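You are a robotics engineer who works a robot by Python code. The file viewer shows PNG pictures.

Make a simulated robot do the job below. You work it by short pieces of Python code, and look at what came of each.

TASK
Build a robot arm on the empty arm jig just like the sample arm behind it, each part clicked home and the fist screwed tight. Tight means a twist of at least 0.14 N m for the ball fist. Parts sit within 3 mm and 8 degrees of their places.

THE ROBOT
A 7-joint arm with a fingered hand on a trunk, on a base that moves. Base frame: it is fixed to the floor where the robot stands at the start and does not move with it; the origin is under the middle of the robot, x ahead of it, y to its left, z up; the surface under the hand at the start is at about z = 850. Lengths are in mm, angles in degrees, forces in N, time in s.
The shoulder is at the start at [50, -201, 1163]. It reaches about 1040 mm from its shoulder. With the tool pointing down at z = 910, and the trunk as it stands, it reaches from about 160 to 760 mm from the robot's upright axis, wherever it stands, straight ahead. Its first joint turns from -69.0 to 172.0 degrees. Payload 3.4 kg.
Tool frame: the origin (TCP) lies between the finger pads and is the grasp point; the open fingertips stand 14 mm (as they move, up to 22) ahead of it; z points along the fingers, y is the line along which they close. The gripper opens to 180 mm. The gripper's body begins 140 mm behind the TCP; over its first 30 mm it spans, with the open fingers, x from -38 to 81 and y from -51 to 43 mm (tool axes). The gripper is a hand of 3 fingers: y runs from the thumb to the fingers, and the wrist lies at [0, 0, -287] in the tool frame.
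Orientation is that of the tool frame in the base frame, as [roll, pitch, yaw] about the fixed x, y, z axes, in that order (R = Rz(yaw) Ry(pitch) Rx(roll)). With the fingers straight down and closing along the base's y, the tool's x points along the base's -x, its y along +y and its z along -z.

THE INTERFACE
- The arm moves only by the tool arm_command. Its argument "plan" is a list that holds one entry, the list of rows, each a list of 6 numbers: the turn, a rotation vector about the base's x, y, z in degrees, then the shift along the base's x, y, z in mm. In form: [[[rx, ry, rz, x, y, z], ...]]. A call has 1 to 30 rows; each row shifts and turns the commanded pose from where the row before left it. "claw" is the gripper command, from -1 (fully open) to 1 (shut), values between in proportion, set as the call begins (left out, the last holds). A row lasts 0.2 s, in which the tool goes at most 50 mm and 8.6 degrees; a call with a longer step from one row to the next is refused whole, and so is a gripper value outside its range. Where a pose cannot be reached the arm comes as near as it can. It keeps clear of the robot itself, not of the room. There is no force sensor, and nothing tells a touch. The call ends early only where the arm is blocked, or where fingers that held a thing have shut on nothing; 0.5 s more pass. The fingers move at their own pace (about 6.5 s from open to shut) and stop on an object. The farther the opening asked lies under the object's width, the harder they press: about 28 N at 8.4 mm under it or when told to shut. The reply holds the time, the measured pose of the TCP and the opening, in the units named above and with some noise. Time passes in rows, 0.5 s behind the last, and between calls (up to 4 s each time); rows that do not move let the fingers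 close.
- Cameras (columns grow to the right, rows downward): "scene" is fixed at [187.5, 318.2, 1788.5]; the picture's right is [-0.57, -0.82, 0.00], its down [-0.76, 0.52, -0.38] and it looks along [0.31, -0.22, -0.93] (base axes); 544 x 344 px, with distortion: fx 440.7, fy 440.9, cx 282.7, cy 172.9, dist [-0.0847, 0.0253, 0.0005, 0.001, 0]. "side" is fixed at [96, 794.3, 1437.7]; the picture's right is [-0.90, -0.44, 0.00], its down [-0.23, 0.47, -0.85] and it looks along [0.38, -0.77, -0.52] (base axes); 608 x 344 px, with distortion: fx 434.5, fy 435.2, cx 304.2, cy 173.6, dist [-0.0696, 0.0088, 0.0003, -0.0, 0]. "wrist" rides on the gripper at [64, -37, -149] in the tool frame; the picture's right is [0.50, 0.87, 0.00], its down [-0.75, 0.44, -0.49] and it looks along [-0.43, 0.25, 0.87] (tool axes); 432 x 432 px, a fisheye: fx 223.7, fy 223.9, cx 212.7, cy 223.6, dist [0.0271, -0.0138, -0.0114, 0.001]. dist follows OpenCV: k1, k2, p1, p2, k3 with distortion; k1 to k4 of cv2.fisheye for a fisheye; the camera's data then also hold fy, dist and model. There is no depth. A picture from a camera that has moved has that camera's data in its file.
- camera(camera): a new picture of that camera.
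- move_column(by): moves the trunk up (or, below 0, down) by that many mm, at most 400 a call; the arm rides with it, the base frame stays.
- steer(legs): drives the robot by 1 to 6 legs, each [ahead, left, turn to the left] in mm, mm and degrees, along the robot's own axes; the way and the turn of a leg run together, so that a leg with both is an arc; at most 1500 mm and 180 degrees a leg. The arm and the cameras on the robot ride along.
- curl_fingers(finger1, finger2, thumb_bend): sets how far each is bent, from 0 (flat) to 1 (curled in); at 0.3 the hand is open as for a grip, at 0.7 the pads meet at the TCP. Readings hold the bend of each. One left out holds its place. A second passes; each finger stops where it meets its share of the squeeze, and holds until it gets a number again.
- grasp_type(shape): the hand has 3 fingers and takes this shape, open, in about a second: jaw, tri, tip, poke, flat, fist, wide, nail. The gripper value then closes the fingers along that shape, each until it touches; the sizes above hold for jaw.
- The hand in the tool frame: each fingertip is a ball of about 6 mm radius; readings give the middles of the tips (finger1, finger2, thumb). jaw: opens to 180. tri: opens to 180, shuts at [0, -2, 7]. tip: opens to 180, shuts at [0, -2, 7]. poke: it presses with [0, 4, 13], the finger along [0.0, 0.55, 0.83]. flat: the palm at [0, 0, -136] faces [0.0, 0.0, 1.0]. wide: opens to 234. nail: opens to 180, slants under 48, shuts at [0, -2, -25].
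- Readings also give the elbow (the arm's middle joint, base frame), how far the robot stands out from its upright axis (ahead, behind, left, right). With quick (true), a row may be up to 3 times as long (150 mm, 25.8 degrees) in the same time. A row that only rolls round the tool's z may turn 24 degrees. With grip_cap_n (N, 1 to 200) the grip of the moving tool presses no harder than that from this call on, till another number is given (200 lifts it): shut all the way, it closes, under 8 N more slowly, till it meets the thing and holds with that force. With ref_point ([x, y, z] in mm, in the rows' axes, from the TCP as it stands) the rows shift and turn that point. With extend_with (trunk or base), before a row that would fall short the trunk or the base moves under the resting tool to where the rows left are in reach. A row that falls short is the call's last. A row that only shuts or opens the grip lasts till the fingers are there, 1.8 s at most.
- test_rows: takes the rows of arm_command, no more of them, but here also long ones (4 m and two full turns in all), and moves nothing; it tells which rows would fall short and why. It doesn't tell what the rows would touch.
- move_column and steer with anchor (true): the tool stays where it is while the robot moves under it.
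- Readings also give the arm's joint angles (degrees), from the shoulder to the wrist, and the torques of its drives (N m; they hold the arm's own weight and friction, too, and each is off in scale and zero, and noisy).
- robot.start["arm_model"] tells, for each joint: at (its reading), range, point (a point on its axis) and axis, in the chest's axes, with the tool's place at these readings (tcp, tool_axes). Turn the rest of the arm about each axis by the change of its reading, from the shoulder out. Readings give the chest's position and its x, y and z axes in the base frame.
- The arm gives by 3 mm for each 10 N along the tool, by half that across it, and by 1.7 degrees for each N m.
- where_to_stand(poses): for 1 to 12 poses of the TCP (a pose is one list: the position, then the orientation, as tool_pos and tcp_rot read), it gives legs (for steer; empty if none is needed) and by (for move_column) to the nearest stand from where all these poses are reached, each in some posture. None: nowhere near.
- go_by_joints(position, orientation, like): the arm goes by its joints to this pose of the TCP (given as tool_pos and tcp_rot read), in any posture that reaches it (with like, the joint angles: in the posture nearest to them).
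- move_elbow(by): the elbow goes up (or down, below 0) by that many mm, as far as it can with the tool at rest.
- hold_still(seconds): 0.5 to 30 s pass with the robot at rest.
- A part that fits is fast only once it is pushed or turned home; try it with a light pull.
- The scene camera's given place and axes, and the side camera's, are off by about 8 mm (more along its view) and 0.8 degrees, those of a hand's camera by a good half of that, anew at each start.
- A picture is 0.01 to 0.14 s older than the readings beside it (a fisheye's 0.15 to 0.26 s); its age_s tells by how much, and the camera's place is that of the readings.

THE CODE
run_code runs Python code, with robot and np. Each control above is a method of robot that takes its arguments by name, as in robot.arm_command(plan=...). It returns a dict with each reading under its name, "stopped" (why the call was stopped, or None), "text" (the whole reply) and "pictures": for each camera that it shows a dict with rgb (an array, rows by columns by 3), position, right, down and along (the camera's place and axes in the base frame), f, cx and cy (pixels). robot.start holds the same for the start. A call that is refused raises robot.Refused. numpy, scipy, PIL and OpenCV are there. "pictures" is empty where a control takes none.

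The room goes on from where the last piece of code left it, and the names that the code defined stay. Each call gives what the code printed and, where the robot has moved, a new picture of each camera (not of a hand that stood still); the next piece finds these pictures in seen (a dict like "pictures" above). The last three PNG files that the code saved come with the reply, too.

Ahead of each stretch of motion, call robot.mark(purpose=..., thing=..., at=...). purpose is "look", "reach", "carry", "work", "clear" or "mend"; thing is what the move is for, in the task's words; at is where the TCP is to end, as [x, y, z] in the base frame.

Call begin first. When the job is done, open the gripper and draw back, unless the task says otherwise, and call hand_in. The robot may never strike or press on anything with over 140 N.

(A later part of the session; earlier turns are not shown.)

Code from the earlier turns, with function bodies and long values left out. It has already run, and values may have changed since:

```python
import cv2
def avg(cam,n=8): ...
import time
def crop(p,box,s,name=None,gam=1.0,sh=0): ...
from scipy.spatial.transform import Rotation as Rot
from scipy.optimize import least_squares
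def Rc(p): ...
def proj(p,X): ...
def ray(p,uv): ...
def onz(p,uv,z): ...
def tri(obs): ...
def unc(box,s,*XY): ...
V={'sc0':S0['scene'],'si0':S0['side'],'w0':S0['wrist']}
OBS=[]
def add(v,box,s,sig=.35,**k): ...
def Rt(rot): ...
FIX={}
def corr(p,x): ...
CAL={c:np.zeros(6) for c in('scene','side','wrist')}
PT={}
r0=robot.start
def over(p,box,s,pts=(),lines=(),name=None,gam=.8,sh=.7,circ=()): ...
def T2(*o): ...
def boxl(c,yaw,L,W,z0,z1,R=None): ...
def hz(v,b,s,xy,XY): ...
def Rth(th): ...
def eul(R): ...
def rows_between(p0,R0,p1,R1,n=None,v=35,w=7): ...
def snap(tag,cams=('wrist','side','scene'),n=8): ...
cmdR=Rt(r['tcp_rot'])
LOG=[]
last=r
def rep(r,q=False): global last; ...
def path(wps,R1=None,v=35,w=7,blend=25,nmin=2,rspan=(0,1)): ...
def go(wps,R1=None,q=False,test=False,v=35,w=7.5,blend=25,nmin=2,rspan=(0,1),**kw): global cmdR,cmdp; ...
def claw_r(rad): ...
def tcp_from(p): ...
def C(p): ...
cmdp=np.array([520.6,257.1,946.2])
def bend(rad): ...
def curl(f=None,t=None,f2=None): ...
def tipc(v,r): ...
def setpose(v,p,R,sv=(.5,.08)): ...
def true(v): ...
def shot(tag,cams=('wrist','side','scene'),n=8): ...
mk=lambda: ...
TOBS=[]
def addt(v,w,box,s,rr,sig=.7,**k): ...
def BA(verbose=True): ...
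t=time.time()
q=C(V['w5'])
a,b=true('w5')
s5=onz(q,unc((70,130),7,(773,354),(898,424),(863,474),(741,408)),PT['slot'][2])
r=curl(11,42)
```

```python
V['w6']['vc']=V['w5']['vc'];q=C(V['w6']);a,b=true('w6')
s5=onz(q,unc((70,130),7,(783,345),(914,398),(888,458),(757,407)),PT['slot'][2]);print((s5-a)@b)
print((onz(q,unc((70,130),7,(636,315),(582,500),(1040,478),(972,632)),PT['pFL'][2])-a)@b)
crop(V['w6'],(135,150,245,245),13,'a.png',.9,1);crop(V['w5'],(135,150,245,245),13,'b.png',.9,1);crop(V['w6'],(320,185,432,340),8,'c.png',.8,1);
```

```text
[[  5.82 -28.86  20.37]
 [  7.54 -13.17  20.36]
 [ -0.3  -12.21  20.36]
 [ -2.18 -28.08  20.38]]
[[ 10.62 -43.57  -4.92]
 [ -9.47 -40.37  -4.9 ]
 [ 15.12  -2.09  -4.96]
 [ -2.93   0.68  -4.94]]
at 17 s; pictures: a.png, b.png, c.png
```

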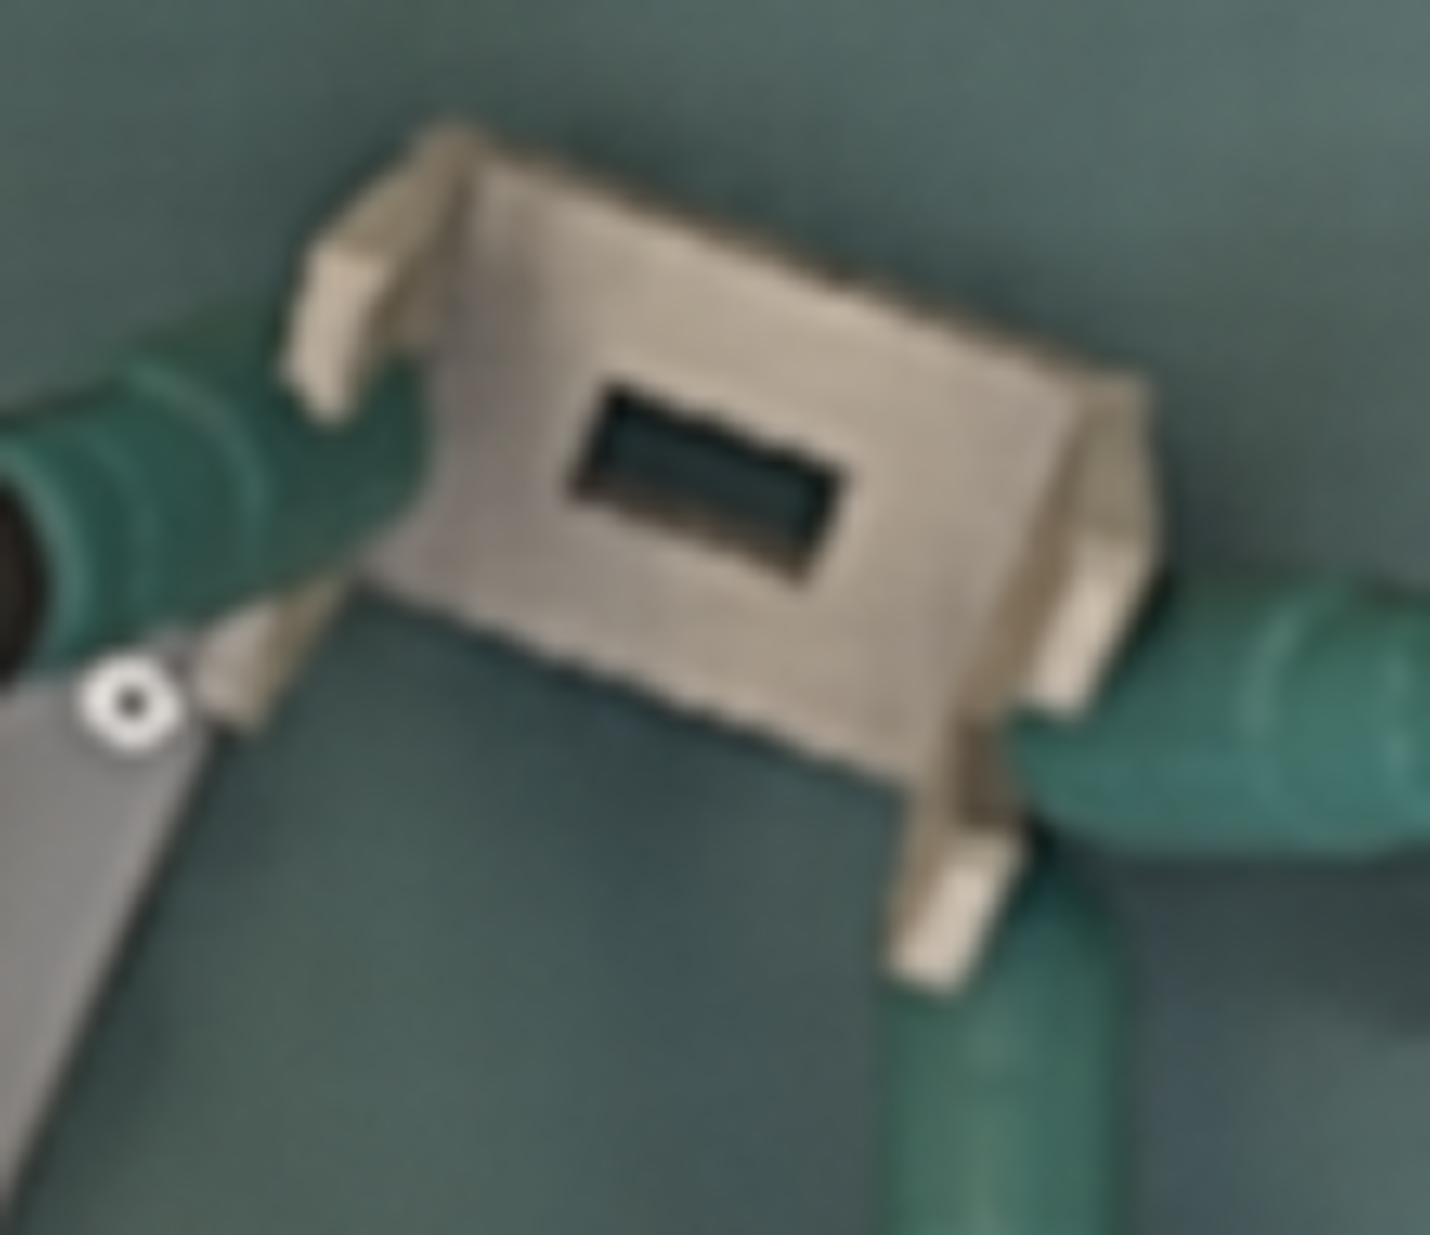

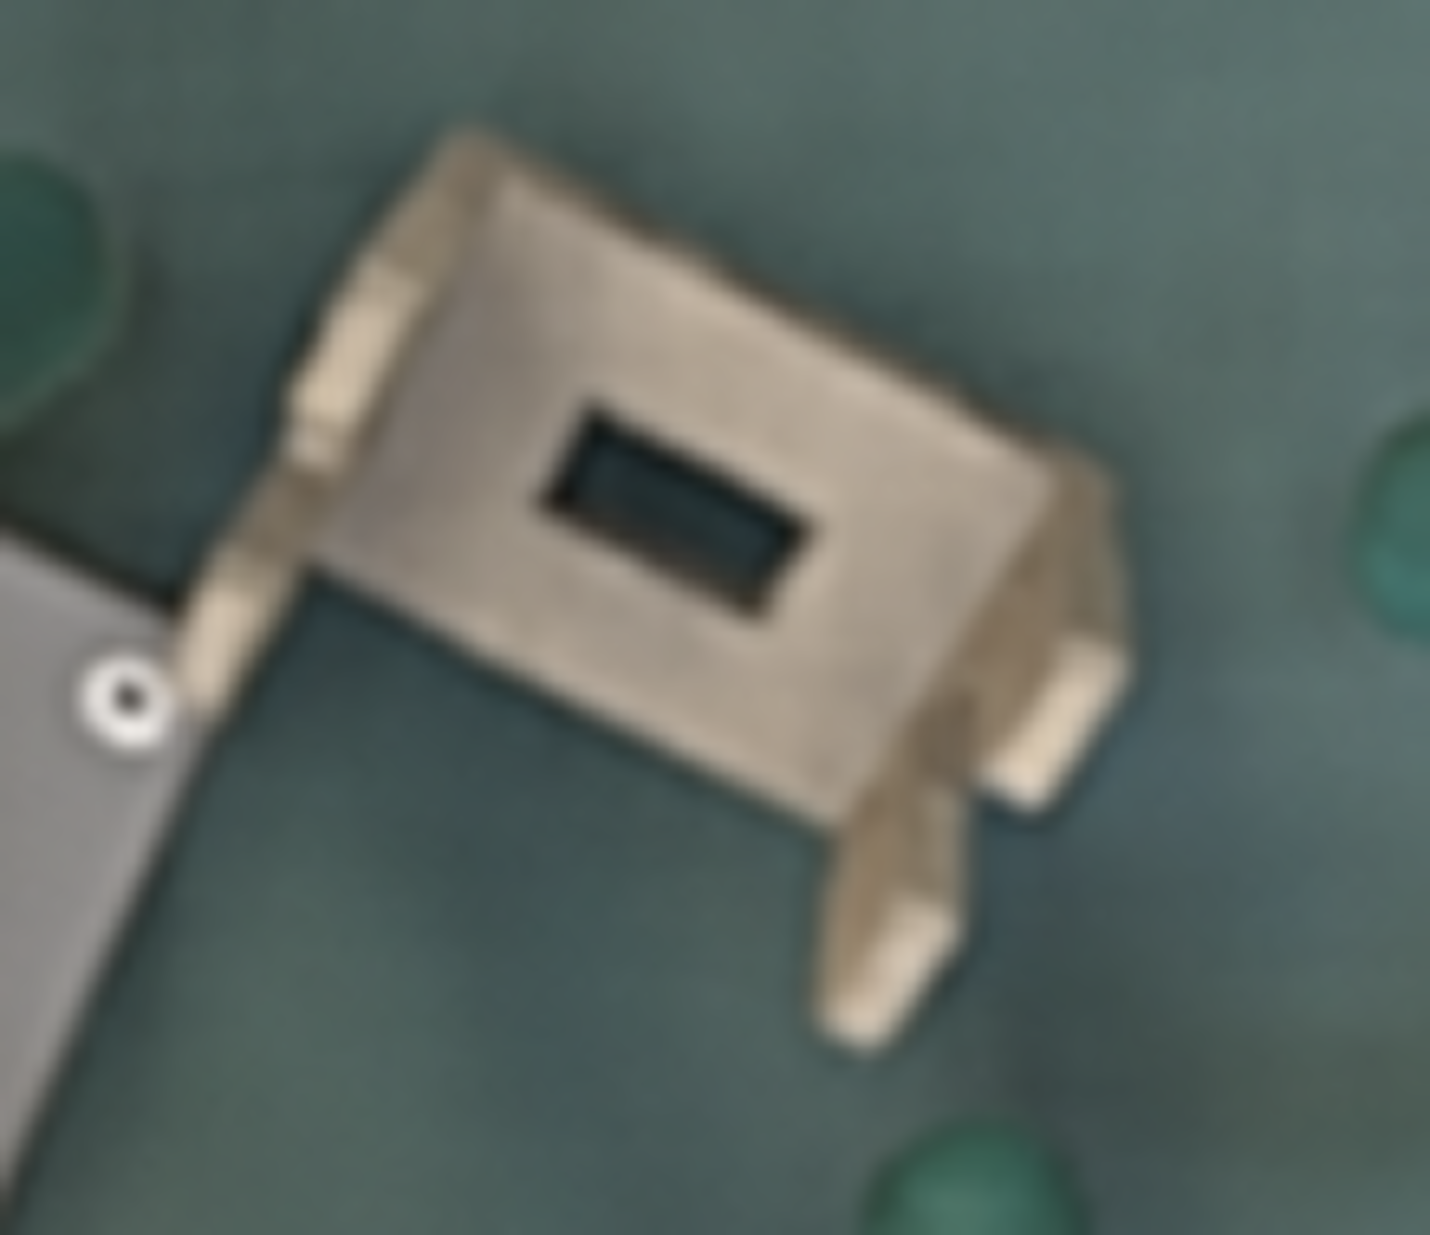

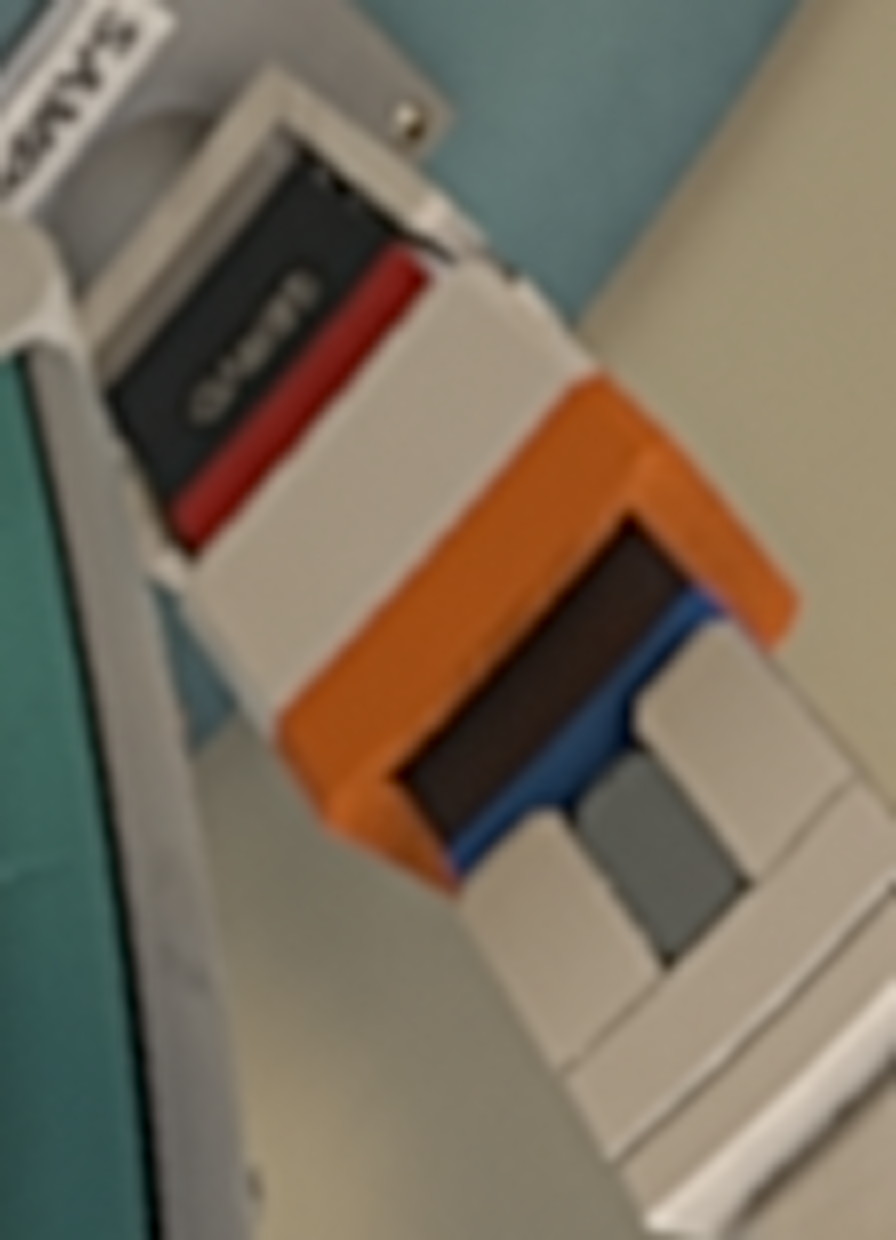

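```python
robot.mark(purpose='carry',thing='white bracket to the arm jig',at=[478,203.5,897])
r=go([[544.3,242.3,928],[478.5,204,928],[478.5,204,913]],Rth(84),v=14,rspan=(.15,.9))
shot(7)
over(V['w7'],(115,115,265,255),10,pts=mk(),name='a.png');over(V['si7'],(220,180,320,265),12,name='b.png',circ=tipc('w7',r));over(V['sc7'],(220,160,320,245),12,name='c.png');
```

```text
t 20.7 stop None cmd [478.5 204.  913. ] pos [475.6, 203.9, 912.0] err [-2.9 -0.1 -1. ] roterr [0.01 0.1  0.3 ]
   gap 35.6 bend [0.67, 0.67, 0.54] tips [[10.6, 6.4, 6.9], [-11.1, 6.0, 8.6], [0.4, -43.1, 8.1]] 
   q [109.8, 34.3, -98.2, 126.1, 99.1, -83.3, 6.3] tq [18.15, -1.86, 13.47, 0.34, -0.84, 0.1, 0.36]
at 21 s; pictures: scene, wrist, side, a.png, b.png, c.png
```

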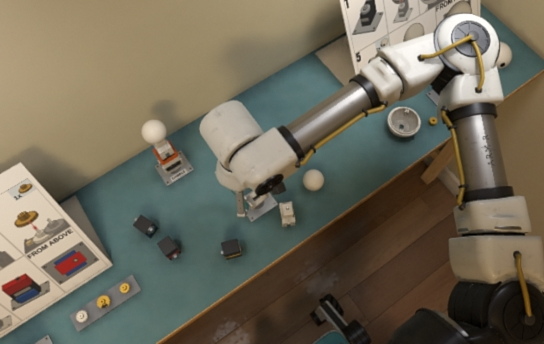

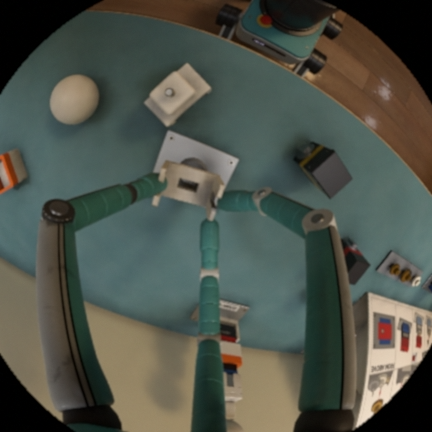

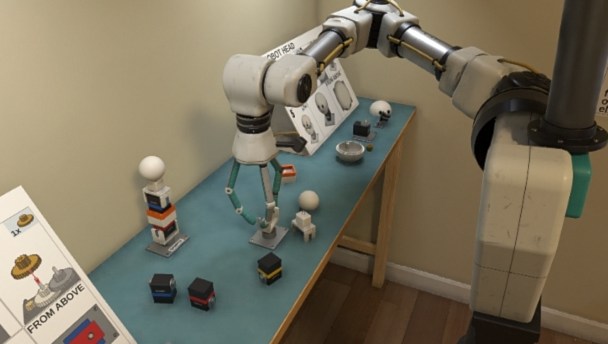

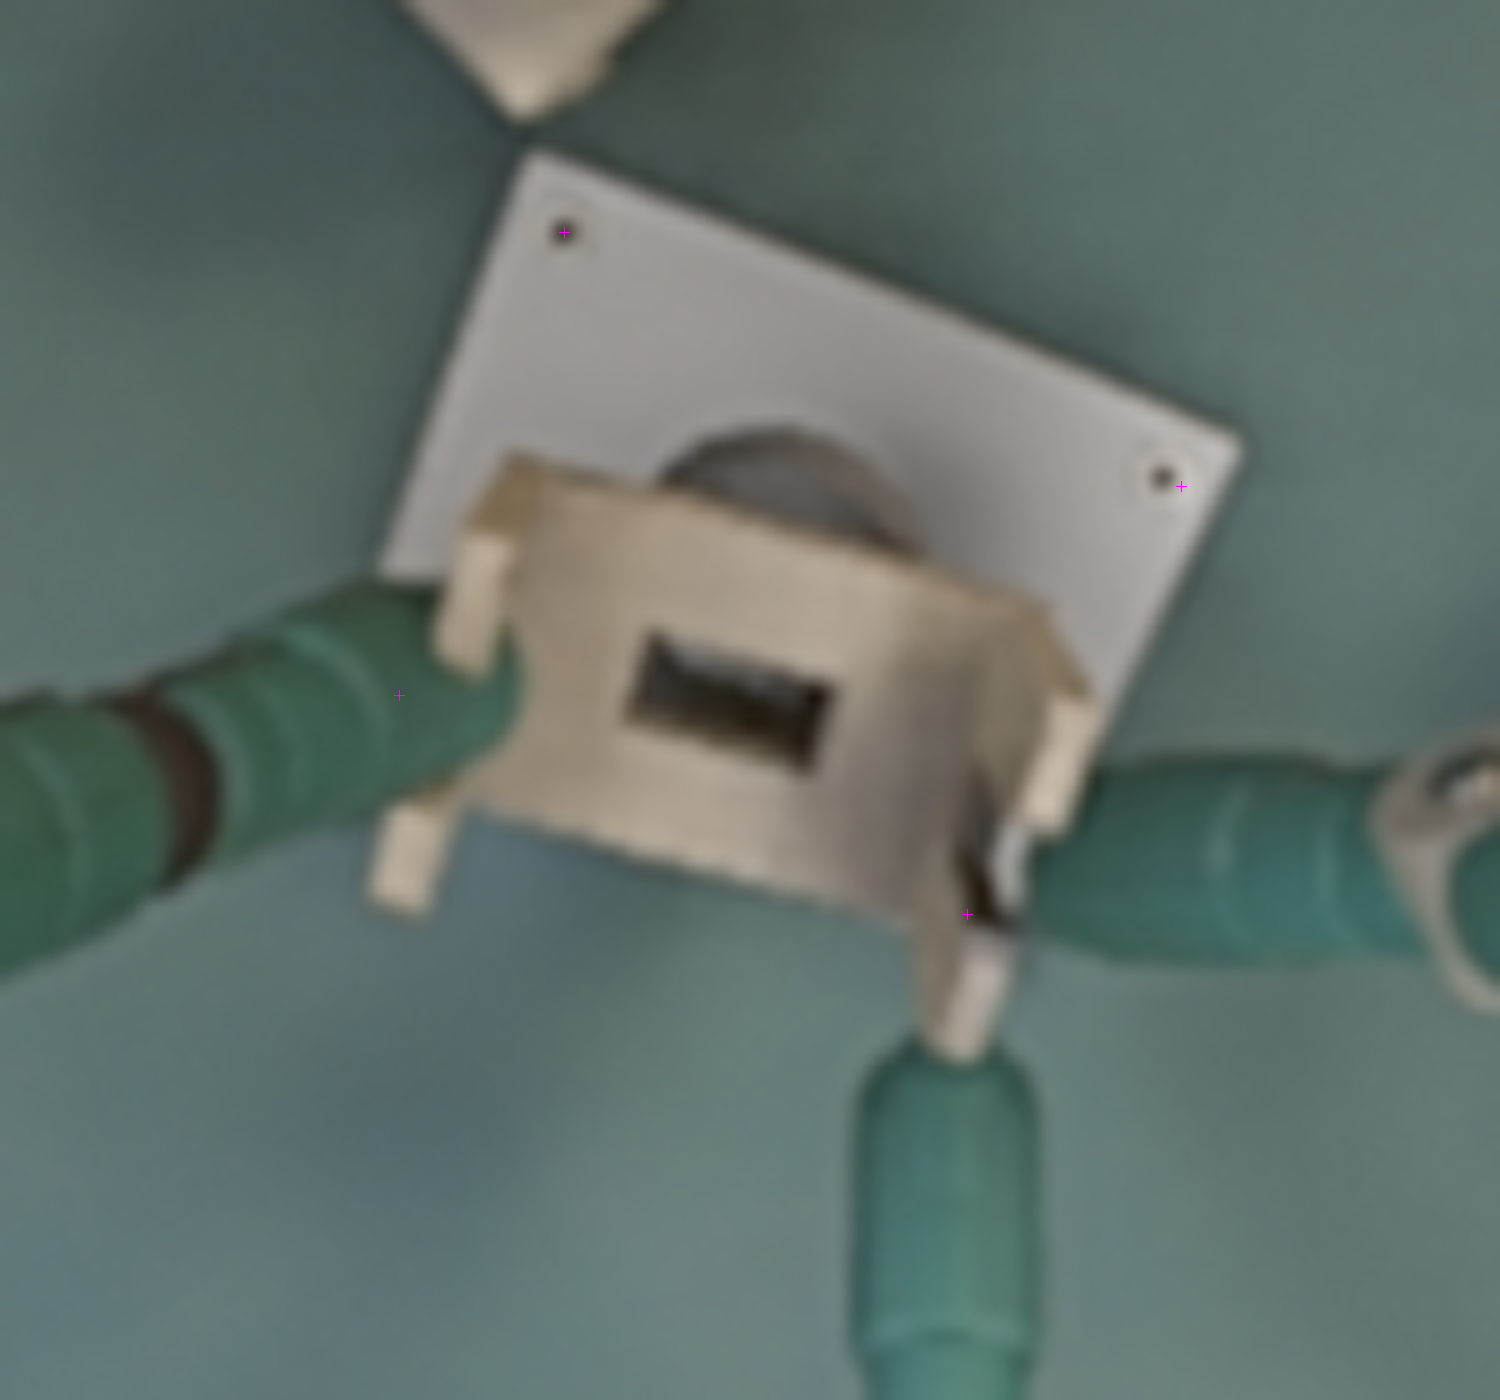

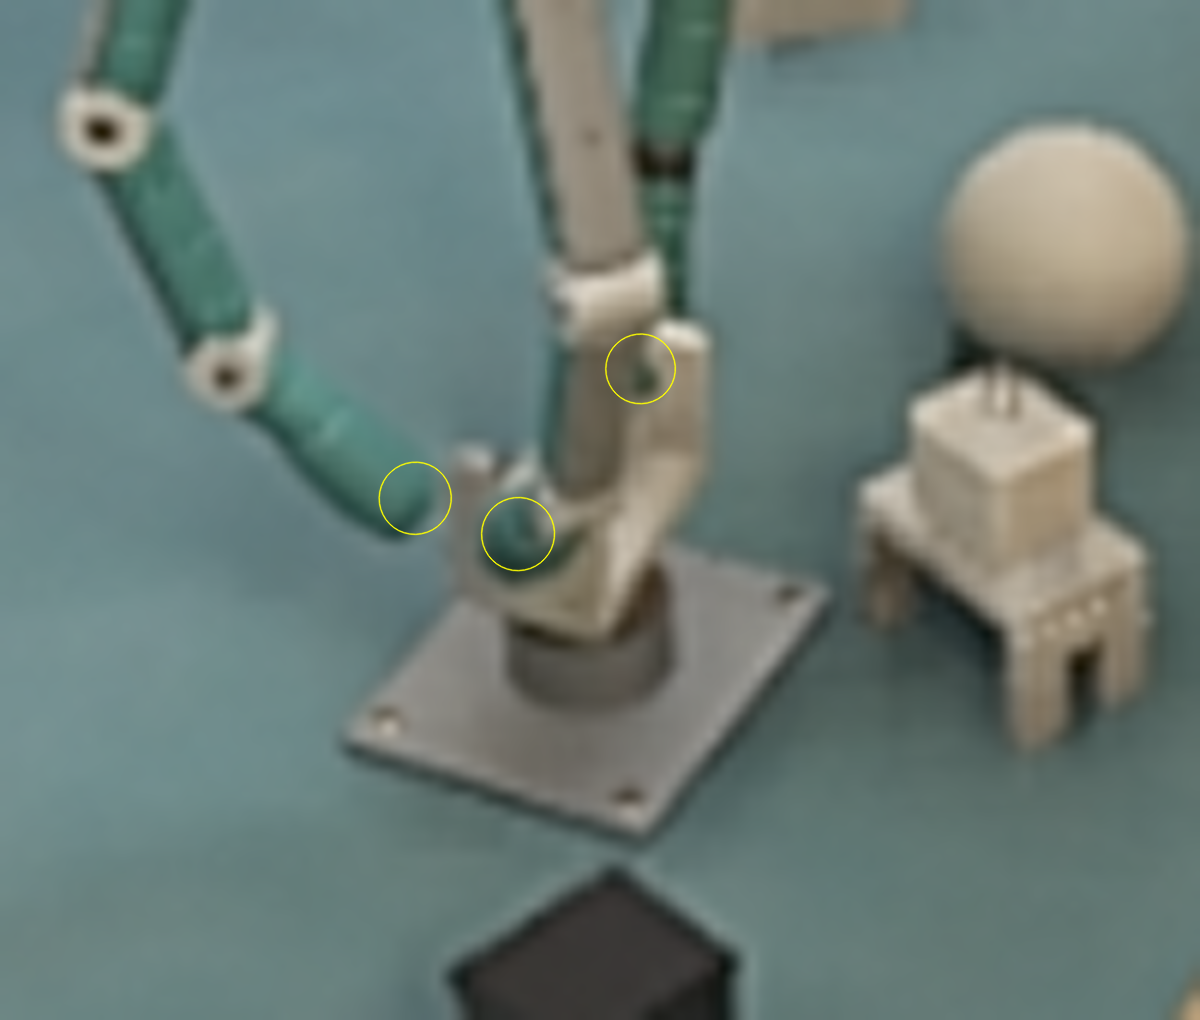

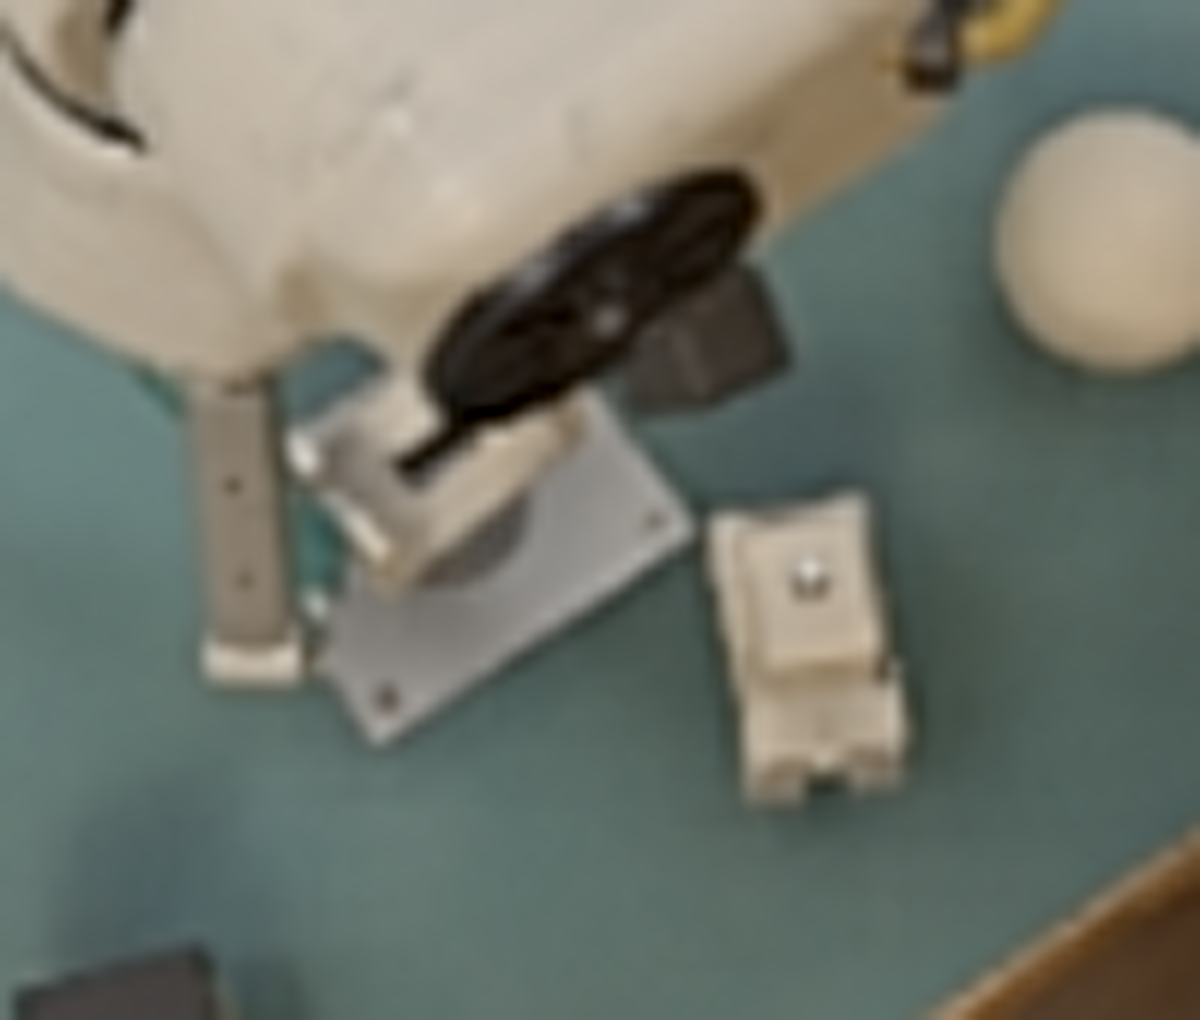

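```python
add('w7',(115,115),10,.2,jNR=(564,232),jNL=(1162,477))
add('w6',(70,130),7,.25,jFL=(525,518),jFR=(381,860),jNR=(86,713),jNL=(185,346))
add('sc0',(220,160),12,stud=(811,573))
over(V['w7'],(0,55,220,200),7,pts=mk(),name='a.png');over(V['w7'],(180,225,380,345),7,pts=mk(),name='b.png');
q=C(V['w5']);B=(135,150)
h=onz(q,unc(B,13,(591,398),(824,527),(758,624),(530,500)),PT['slot'][2]);pp=onz(q,unc(B,13,(356,345),(220,645),(1055,724),(888,975)),PT['pFL'][2]);ic=onz(q,unc(B,13,(507,172),(1056,482),(835,828),(310,562)),PT['slot'][2])
c=h.mean(0);print(h-c,pp-c,ic-c,sep='\n')
```

```text
[[-7.91  3.95  0.  ]
 [ 8.24  3.71  0.  ]
 [ 7.84 -3.94  0.  ]
 [-8.17 -3.72  0.  ]]
[[-20.8    9.73  25.3 ]
 [-20.18  -9.05  25.3 ]
 [ 20.73   9.36  25.3 ]
 [ 20.65  -8.47  25.3 ]]
[[-18.72  13.91   0.  ]
 [ 18.87  13.34   0.  ]
 [ 18.8  -13.86   0.  ]
 [-18.41 -14.21   0.  ]]
at 21 s; pictures: a.png, b.png
```

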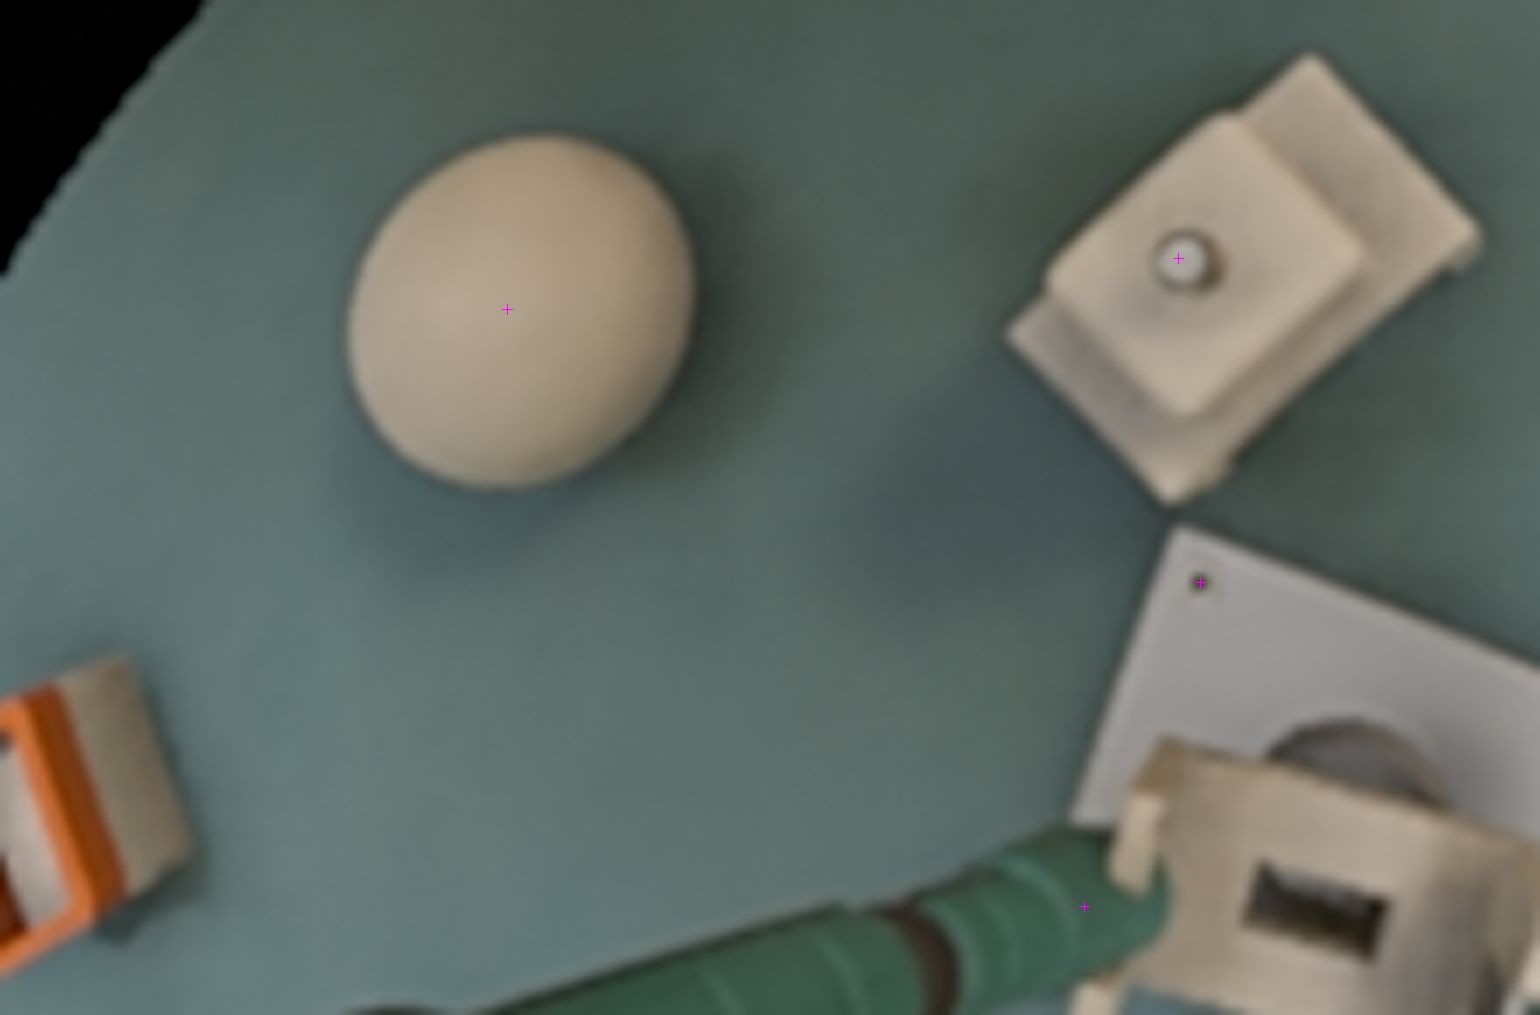

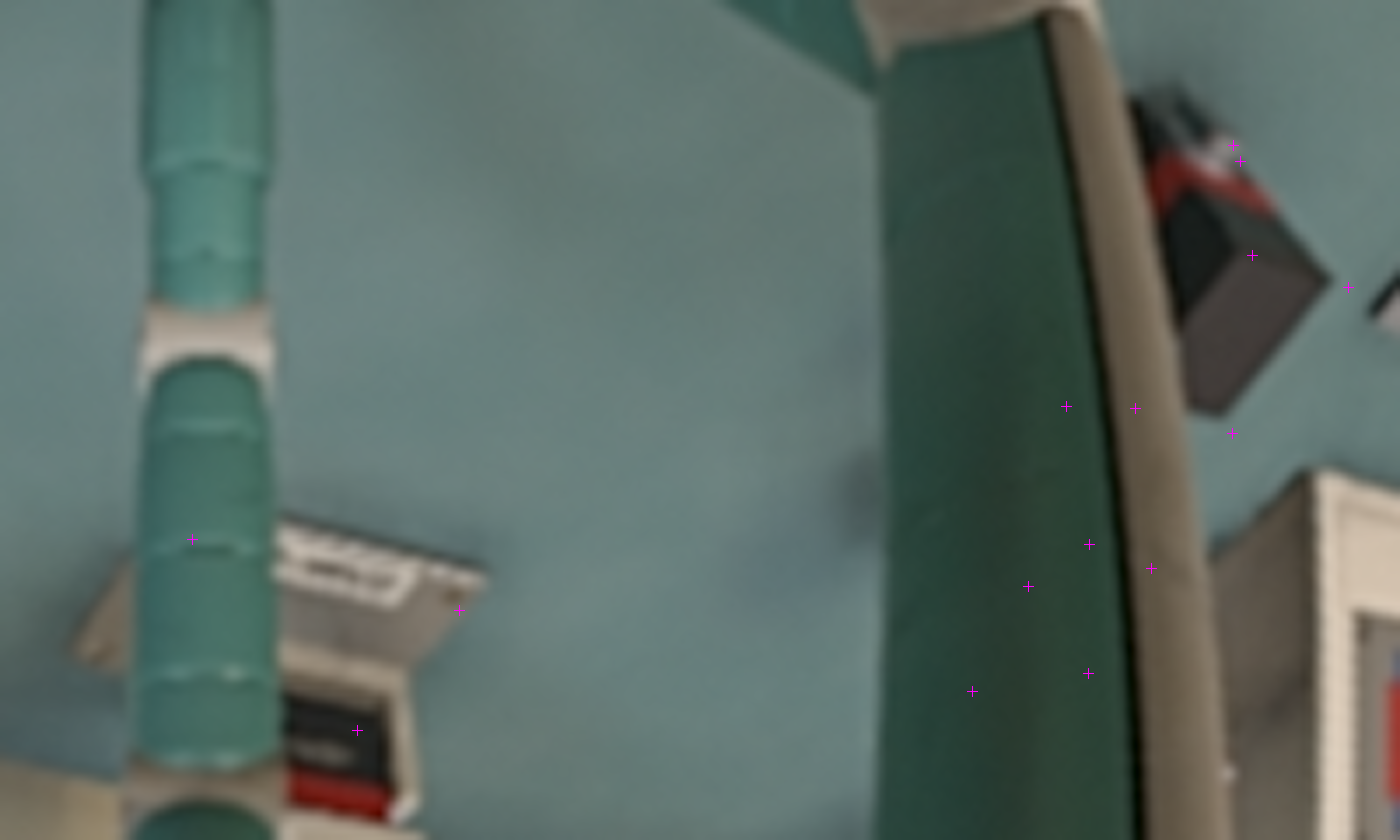

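```python
add('w7',(0,55),7,.35,ball=(524,311),stud=(1183,260))
add('w7',(180,225),7,.45,sNL=(452,596),rNL=(1335,278),rFL=(1220,418),rNR=(1238,246))
TOBS[:]=[o[:4]+(2.5,) for o in TOBS]
OBS[:]=[o[:3]+(1.5,) if o[0]=='t' else o for o in OBS]
for v in('w2','w4','w5','w6','w7'):V[v]['sv']=(1.,.12)
BA('jsp')
def fitpose(obs,c0,R0,up=None,zp=None):
    # obs: list of (view, model points, uv, sigma)
    def f(x):
        R=Rot.from_rotvec(x[3:],degrees=True).as_matrix()@R0
        r=[((proj(C(V[v]),np.array(M)@R.T+x[:3])-uv)/sg).ravel() for v,M,uv,sg in obs]
        if up:r.append(np.degrees(R[:2,2])/up)
        if zp:r.append([(x[2]-zp[0])/zp[1]])
        return np.concatenate(r)
    s=least_squares(f,np.r_[c0,0,0,0],loss='soft_l1',f_scale=2);R=Rot.from_rotvec(s.x[3:],degrees=True).as_matrix()@R0
    print('pos',s.x[:3],'yaw %.2f'%np.degrees(np.arctan2(R[1,0],R[0,0])),'lean(top toward x,y)',np.degrees(R[:2,2]),'sd',np.sqrt(np.diag(np.linalg.inv(s.jac.T@s.jac))),'\n res',s.fun.round(1))
    return s.x[:3],R
Rz=lambda a:Rot.from_euler('z',a,degrees=True).as_matrix()
hp=np.mean([PT[n][2] for n in('pFL','pFR','pNL','pNR')])-PT['slot'][2]+5;print(hp)
MB=np.array([[-8.15,3.9,5],[8.15,3.9,5],[8.15,-3.9,5],[-8.15,-3.9,5],[-20.9,9.3,hp],[-20.9,-9.3,hp],[20.9,9.3,hp],[20.9,-9.3,hp]])
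fitpose([('w5',MB,unc(B,13,(591,398),(824,527),(758,624),(530,500),(356,345),(220,645),(1055,724),(888,975)),.3)],[521,242,851],Rz(0))
cb,Rb=fitpose([('w7',MB,unc((115,115),10,(650,627),(841,681),(812,777),(622,718),(474,604),(411,858),(1058,768),(974,996)),.3),('si7',MB[[4,7]],unc((220,180),12,(681,335),(472,458)),.5),('sc7',MB[[7]],unc((220,160),12,(305,450)),.5)],[473,183,888],Rz(95))
def brk(c,R):
    L=boxl(c,0,46,28.5,0,5,R)+boxl(c,0,16.3,7.8,0,5,R)
    for sx in(-1,1):
        for sy in(-1,1):L+=boxl(c+R@[20.9*sx,9.3*sy,0],0,4,10,5,hp,R)
    return L
J=np.mean([PT[n] for n in('jFL','jFR','jNL','jNR')],0);print('jig',J)
def circ3(c,r,z):t=np.linspace(0,6.284,40);return np.c_[c[0]+r*np.cos(t),c[1]+r*np.sin(t),z+0*t]
def jig(): return boxl(J[:2],90.4,15,7,J[2]+13.5,J[2]+18.5)+[circ3(J,15,J[2]-.5),circ3(J,15,J[2]+13.5)]
over(V['w7'],(135,140,245,235),12,lines=brk(cb,Rb),name='a.png');over(V['si7'],(240,195,300,255),16,name='b.png',lines=brk(cb,Rb));over(V['w4'],(90,180,180,265),12,name='c.png',lines=jig());
```

```text
{'scene': array([-1.44,  0.59,  4.28, -0.01,  0.47, -0.24]), 'side': array([-0.26, -5.24, -1.  , -0.33,  0.35,  0.31]), 'wrist': array([ 0.85, -1.57,  4.14,  0.11,  0.43, -0.15])} [0.59 0.54 0.95 0.12 0.15 0.18] 58.22076535102603 
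tips [-0.   -0.75 -0.64 -0.72  0.05 -0.06 -0.36 -0.08 -0.11  0.27 -0.43 -1.    0.08 -0.48  0.13 -0.65  0.18  0.02 -0.08  0.06]
w0 true [ 524.91   33.51 1177.45] minus prior [1.96 2.26 2.08] [ 0.03 -0.05 -0.01]
w1 true [ 524.23  278.01 1176.75] minus prior [ 1.13 -2.39 -0.45] [-0.05 -0.04  0.02]
w2 true [522.01 256.83 945.53] minus prior [ 1.41 -0.27 -0.67] [ 0.12 -0.11 -0.  ]
w3 true [520.13 255.19 891.59] minus prior [0.89 2.44 0.44] [ 0.01 -0.01 -0.02]
w4 true [516.7  256.71 899.64] minus prior [-0.5   0.41 -2.36] [ 0.05  0.01 -0.01]
w5 true [543.76 242.26 878.32] minus prior [-0.54 -0.04  0.32] [-0.02  0.04  0.05]
w6 true [543.41 242.25 877.83] minus prior [-0.89 -0.05 -0.17] [ 0.01  0.03 -0.02]
w7 true [477.77 203.88 915.6 ] minus prior [-0.73 -0.12  2.6 ] [-0.03 -0.01  0.01]
jFL [496.8  212.53 855.28] sc0[0.0, -0.1] si0[0.3, 0.0] w0[-0.1, -0.2] w1[-0.1, -0.1] w2[0.0, -0.0] w3[0.1, -0.1] w4[0.0, 0.1] w5[-0.1, -0.1] w6[-0.0, -0.0]
jFR [497.56 152.71 855.22] sc0[0.4, 0.1] si0[0.3, -0.2] w0[0.4, 0.1] w2[0.0, 0.1] w3[-0.1, 0.0] w4[0.0, -0.1] w5[0.2, 0.0] w6[-0.0, -0.0]
jNL [448.99 212.06 855.16] sc0[0.2, 0.1] si0[0.3, -0.2] w0[-0.4, 0.1] w1[-0.2, -0.0] w6[0.0, 0.0] w7[0.1, 0.1]
jNR [449.73 152.14 855.29] sc0[0.1, -0.0] si0[-0.0, -0.3] w0[-0.0, 0.1] w2[0.2, -0.1] w4[-0.0, -0.1] w5[-0.1, 0.1] w6[0.0, -0.0] w7[-0.0, -0.1]
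pFL [514.9  265.65 881.35] sc0[0.0, 0.0] si0[-0.0, 0.3] w0[0.1, 0.5] w1[0.0, -0.1] w2[-0.0, 0.0]
pFR [517.05 246.79 881.3 ] sc0[0.0, 0.1] si0[-0.1, 0.2] w0[0.3, -0.1] w2[0.0, 0.1]
pNL [472.74 260.11 881.66] sc0[-0.1, 0.2] si0[-0.1, 0.3] w0[0.2, 0.1] w1[-0.1, 0.3] w2[-0.1, 0.1]
pNR [475.51 241.51 881.9 ] sc0[-0.3, 0.2] si0[-0.3, 0.3] w0[0.1, -0.0] w2[-0.1, 0.1]
sFL [675.49 325.56 855.18] sc0[0.0, -0.1] si0[0.0, -0.3] w2[0.1, -0.1]
sNL [627.67 324.21 855.14] sc0[0.4, -0.1] si0[0.1, -0.0] w0[0.3, 0.2] w1[0.1, 0.3] w7[0.0, 0.1]
sNR [628.05 264.97 855.33] sc0[0.1, -0.1] si0[0.0, 0.2] w0[-0.2, -0.1] w1[-0.1, 0.0] w2[0.1, -0.1]
sball [ 651.11  295.98 1033.25] sc0[-0.1, 0.4] si0[-0.2, -0.3] w0[-0.1, -0.0] w1[-0.1, -0.1]
slot [495.1  253.16 855.77] sc0[0.2, -0.1] si0[0.1, -0.2] w0[-0.1, 0.0] w1[-0.0, 0.1] w2[0.0, -0.1]
stud [411.16 145.57 912.34] sc0[-0.0, -0.2] si0[-0.1, 0.1] w0[0.1, -0.3] w7[0.0, 0.0]
30.781916494808115
pos [522.36 241.4  850.24] yaw 0.01 lean(top toward x,y) [0.21 0.77] sd [0.17 0.33 0.74 0.44 0.43 0.36] 
 res [-0.5  0.1 -0.4 -1.1  1.  -0.   0.3  0.8  1.1  1.5 -1.  -1.2  0.2 -1.2 -0.5  1.3]
pos [473.8  181.74 884.83] yaw 95.50 lean(top toward x,y) [-4.56  4.42] sd [0.29 0.16 0.64 0.42 0.42 0.32] 
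 res [-0.9  0.8  0.3  0.7  0.6 -2.1 -0.2  0.3  0.8  1.   1.1 -1.4 -0.8 -0.4 -0.4  0.5 -0.2 -2.1  1.2 -1.5  0.1 -0.4]
jig [473.27 182.36 855.24]
at 21 s; pictures: a.png, b.png, c.png
```

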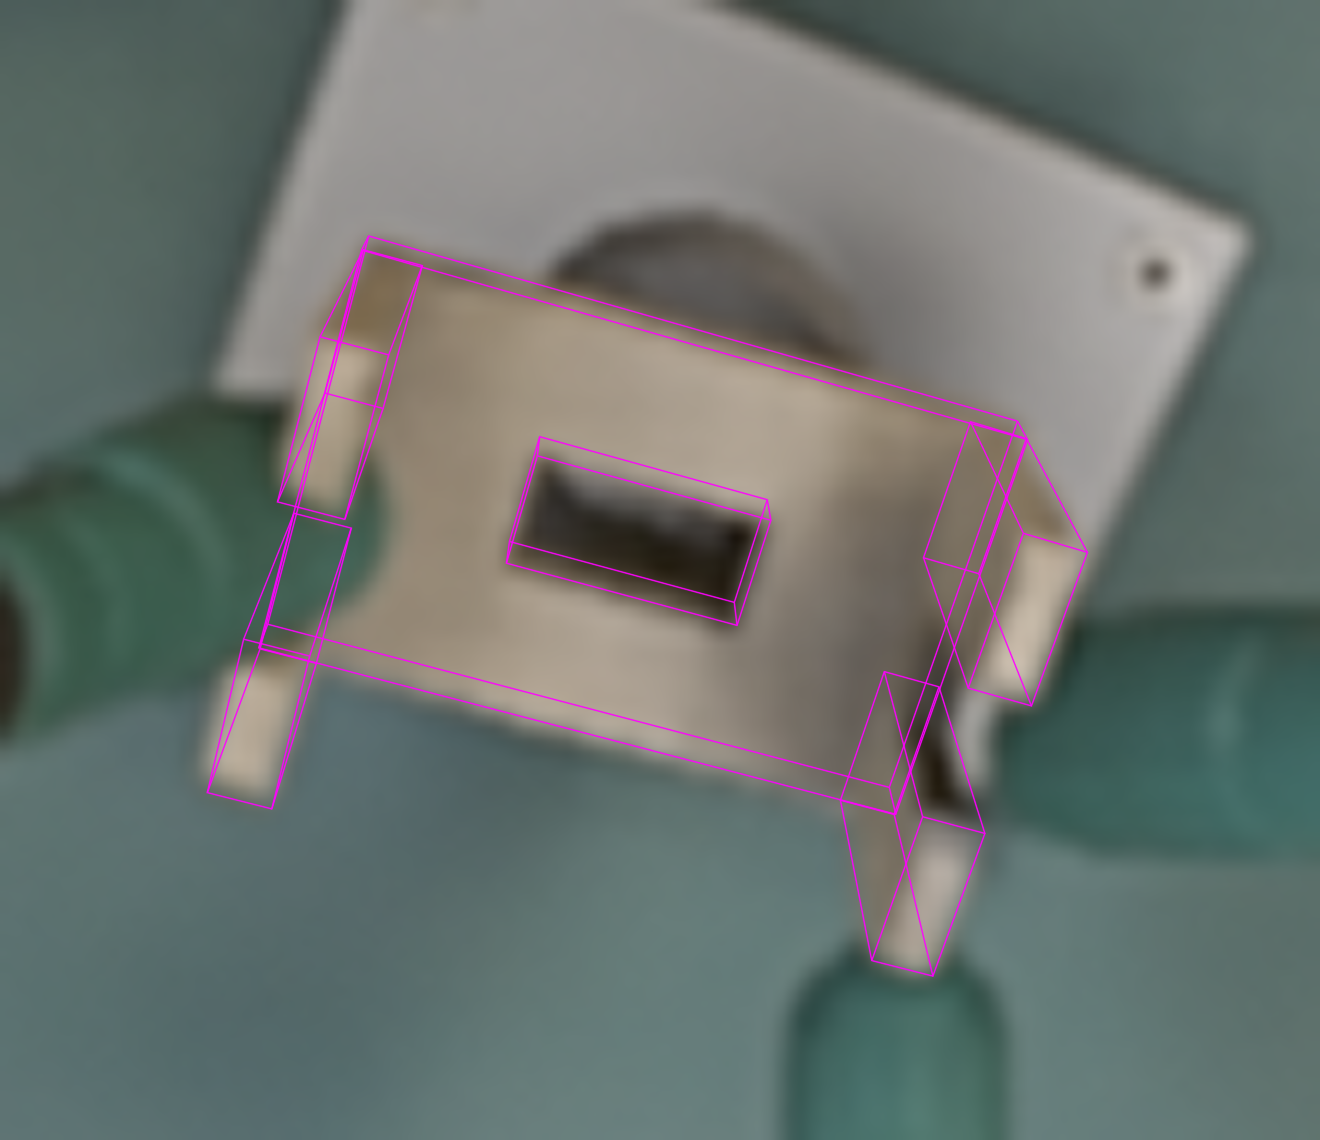

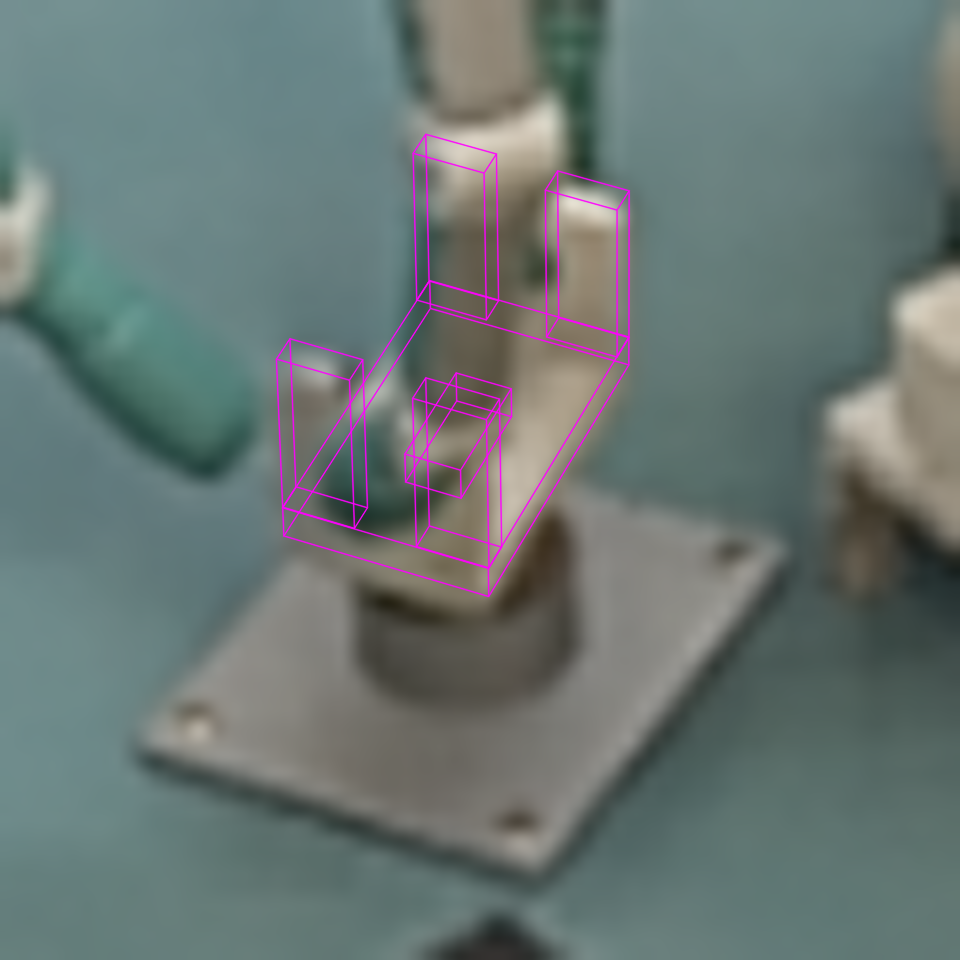

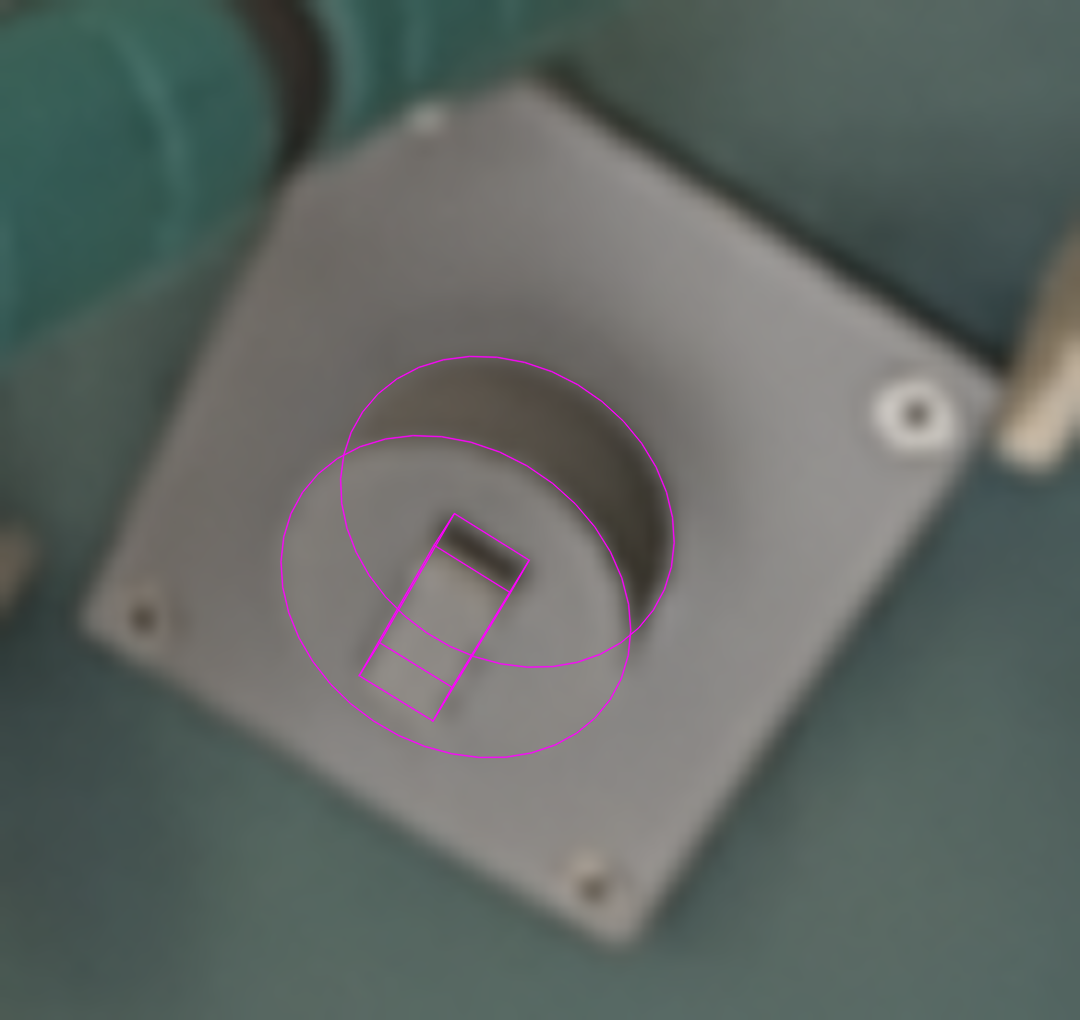

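```python
def place(v,c,R,ct,Rt_):
    a,_=true(v);dR=Rt_@R.T;return cmdp+(np.array(ct)+dR@(a-c))-a,dR@cmdR
JY=90.4
p,R=place('w7',cb+[.2,0,-1],Rb,[J[0],J[1],877],Rz(JY));print(p)
r=go(p,R,v=3,w=2.5)
shot(8)
def pnp(v,obs,sv=(2,.12)):
    # obs: name -> uv
    X=np.array([PT[n] for n in obs]);U=np.array(list(obs.values())).reshape(-1,2);sg=np.array([.15 if n[0]=='j' else .4 for n in obs])[:,None]
    s=least_squares(lambda x:np.r_[((proj(corr(V[v],CAL['wrist']+x),X)-U)/sg).ravel(),x/np.repeat(sv,3)],np.zeros(6))
    V[v]['vc']=s.x;a,b=true(v);print(v,'true',a,'minus cmd',a-tcp_from(V[v])[0],Rc(V[v])@s.x[3:],'res',s.fun[:-6].round(1))
def dark(v,uv,rad=4):
    g=V[v]['rgbf'].mean(2).astype(np.float32);g=cv2.GaussianBlur(g,(0,0),.8)-cv2.GaussianBlur(g,(0,0),1.6)
    u,w=int(round(uv[0])),int(round(uv[1]));a=cv2.resize(g[w-rad:w+rad+1,u-rad:u+rad+1],None,fx=20,fy=20,interpolation=cv2.INTER_LANCZOS4)
    a=cv2.GaussianBlur(a,(0,0),6);j,i=np.unravel_index(a.argmin(),a.shape);return np.array([u-rad+(i+.5)/20-.5,w-rad+(j+.5)/20-.5])
over(V['w8'],(115,70,265,235),9,pts=mk(),name='a.png');over(V['si8'],(240,195,300,255),16,name='b.png');over(V['sc8'],(225,170,285,230),16,name='c.png');
```

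```text
[482.14 201.45 907.39]
t 22.3 stop None cmd [482.14 201.45 907.39] pos [480.3, 201.3, 905.3] err [-1.84 -0.15 -2.09] roterr [-0.12  0.12  0.21]
   gap 35.6 bend [0.67, 0.67, 0.54] tips [[10.6, 6.4, 6.9], [-11.1, 6.0, 8.6], [0.4, -43.1, 8.1]] 
   q [107.5, 37.3, -97.0, 123.3, 102.4, -80.9, 6.0] tq [18.86, -1.93, 14.18, 0.59, -0.6, -0.02, 0.31]
at 22 s; pictures: scene, wrist, side, a.png, b.png, c.png
```

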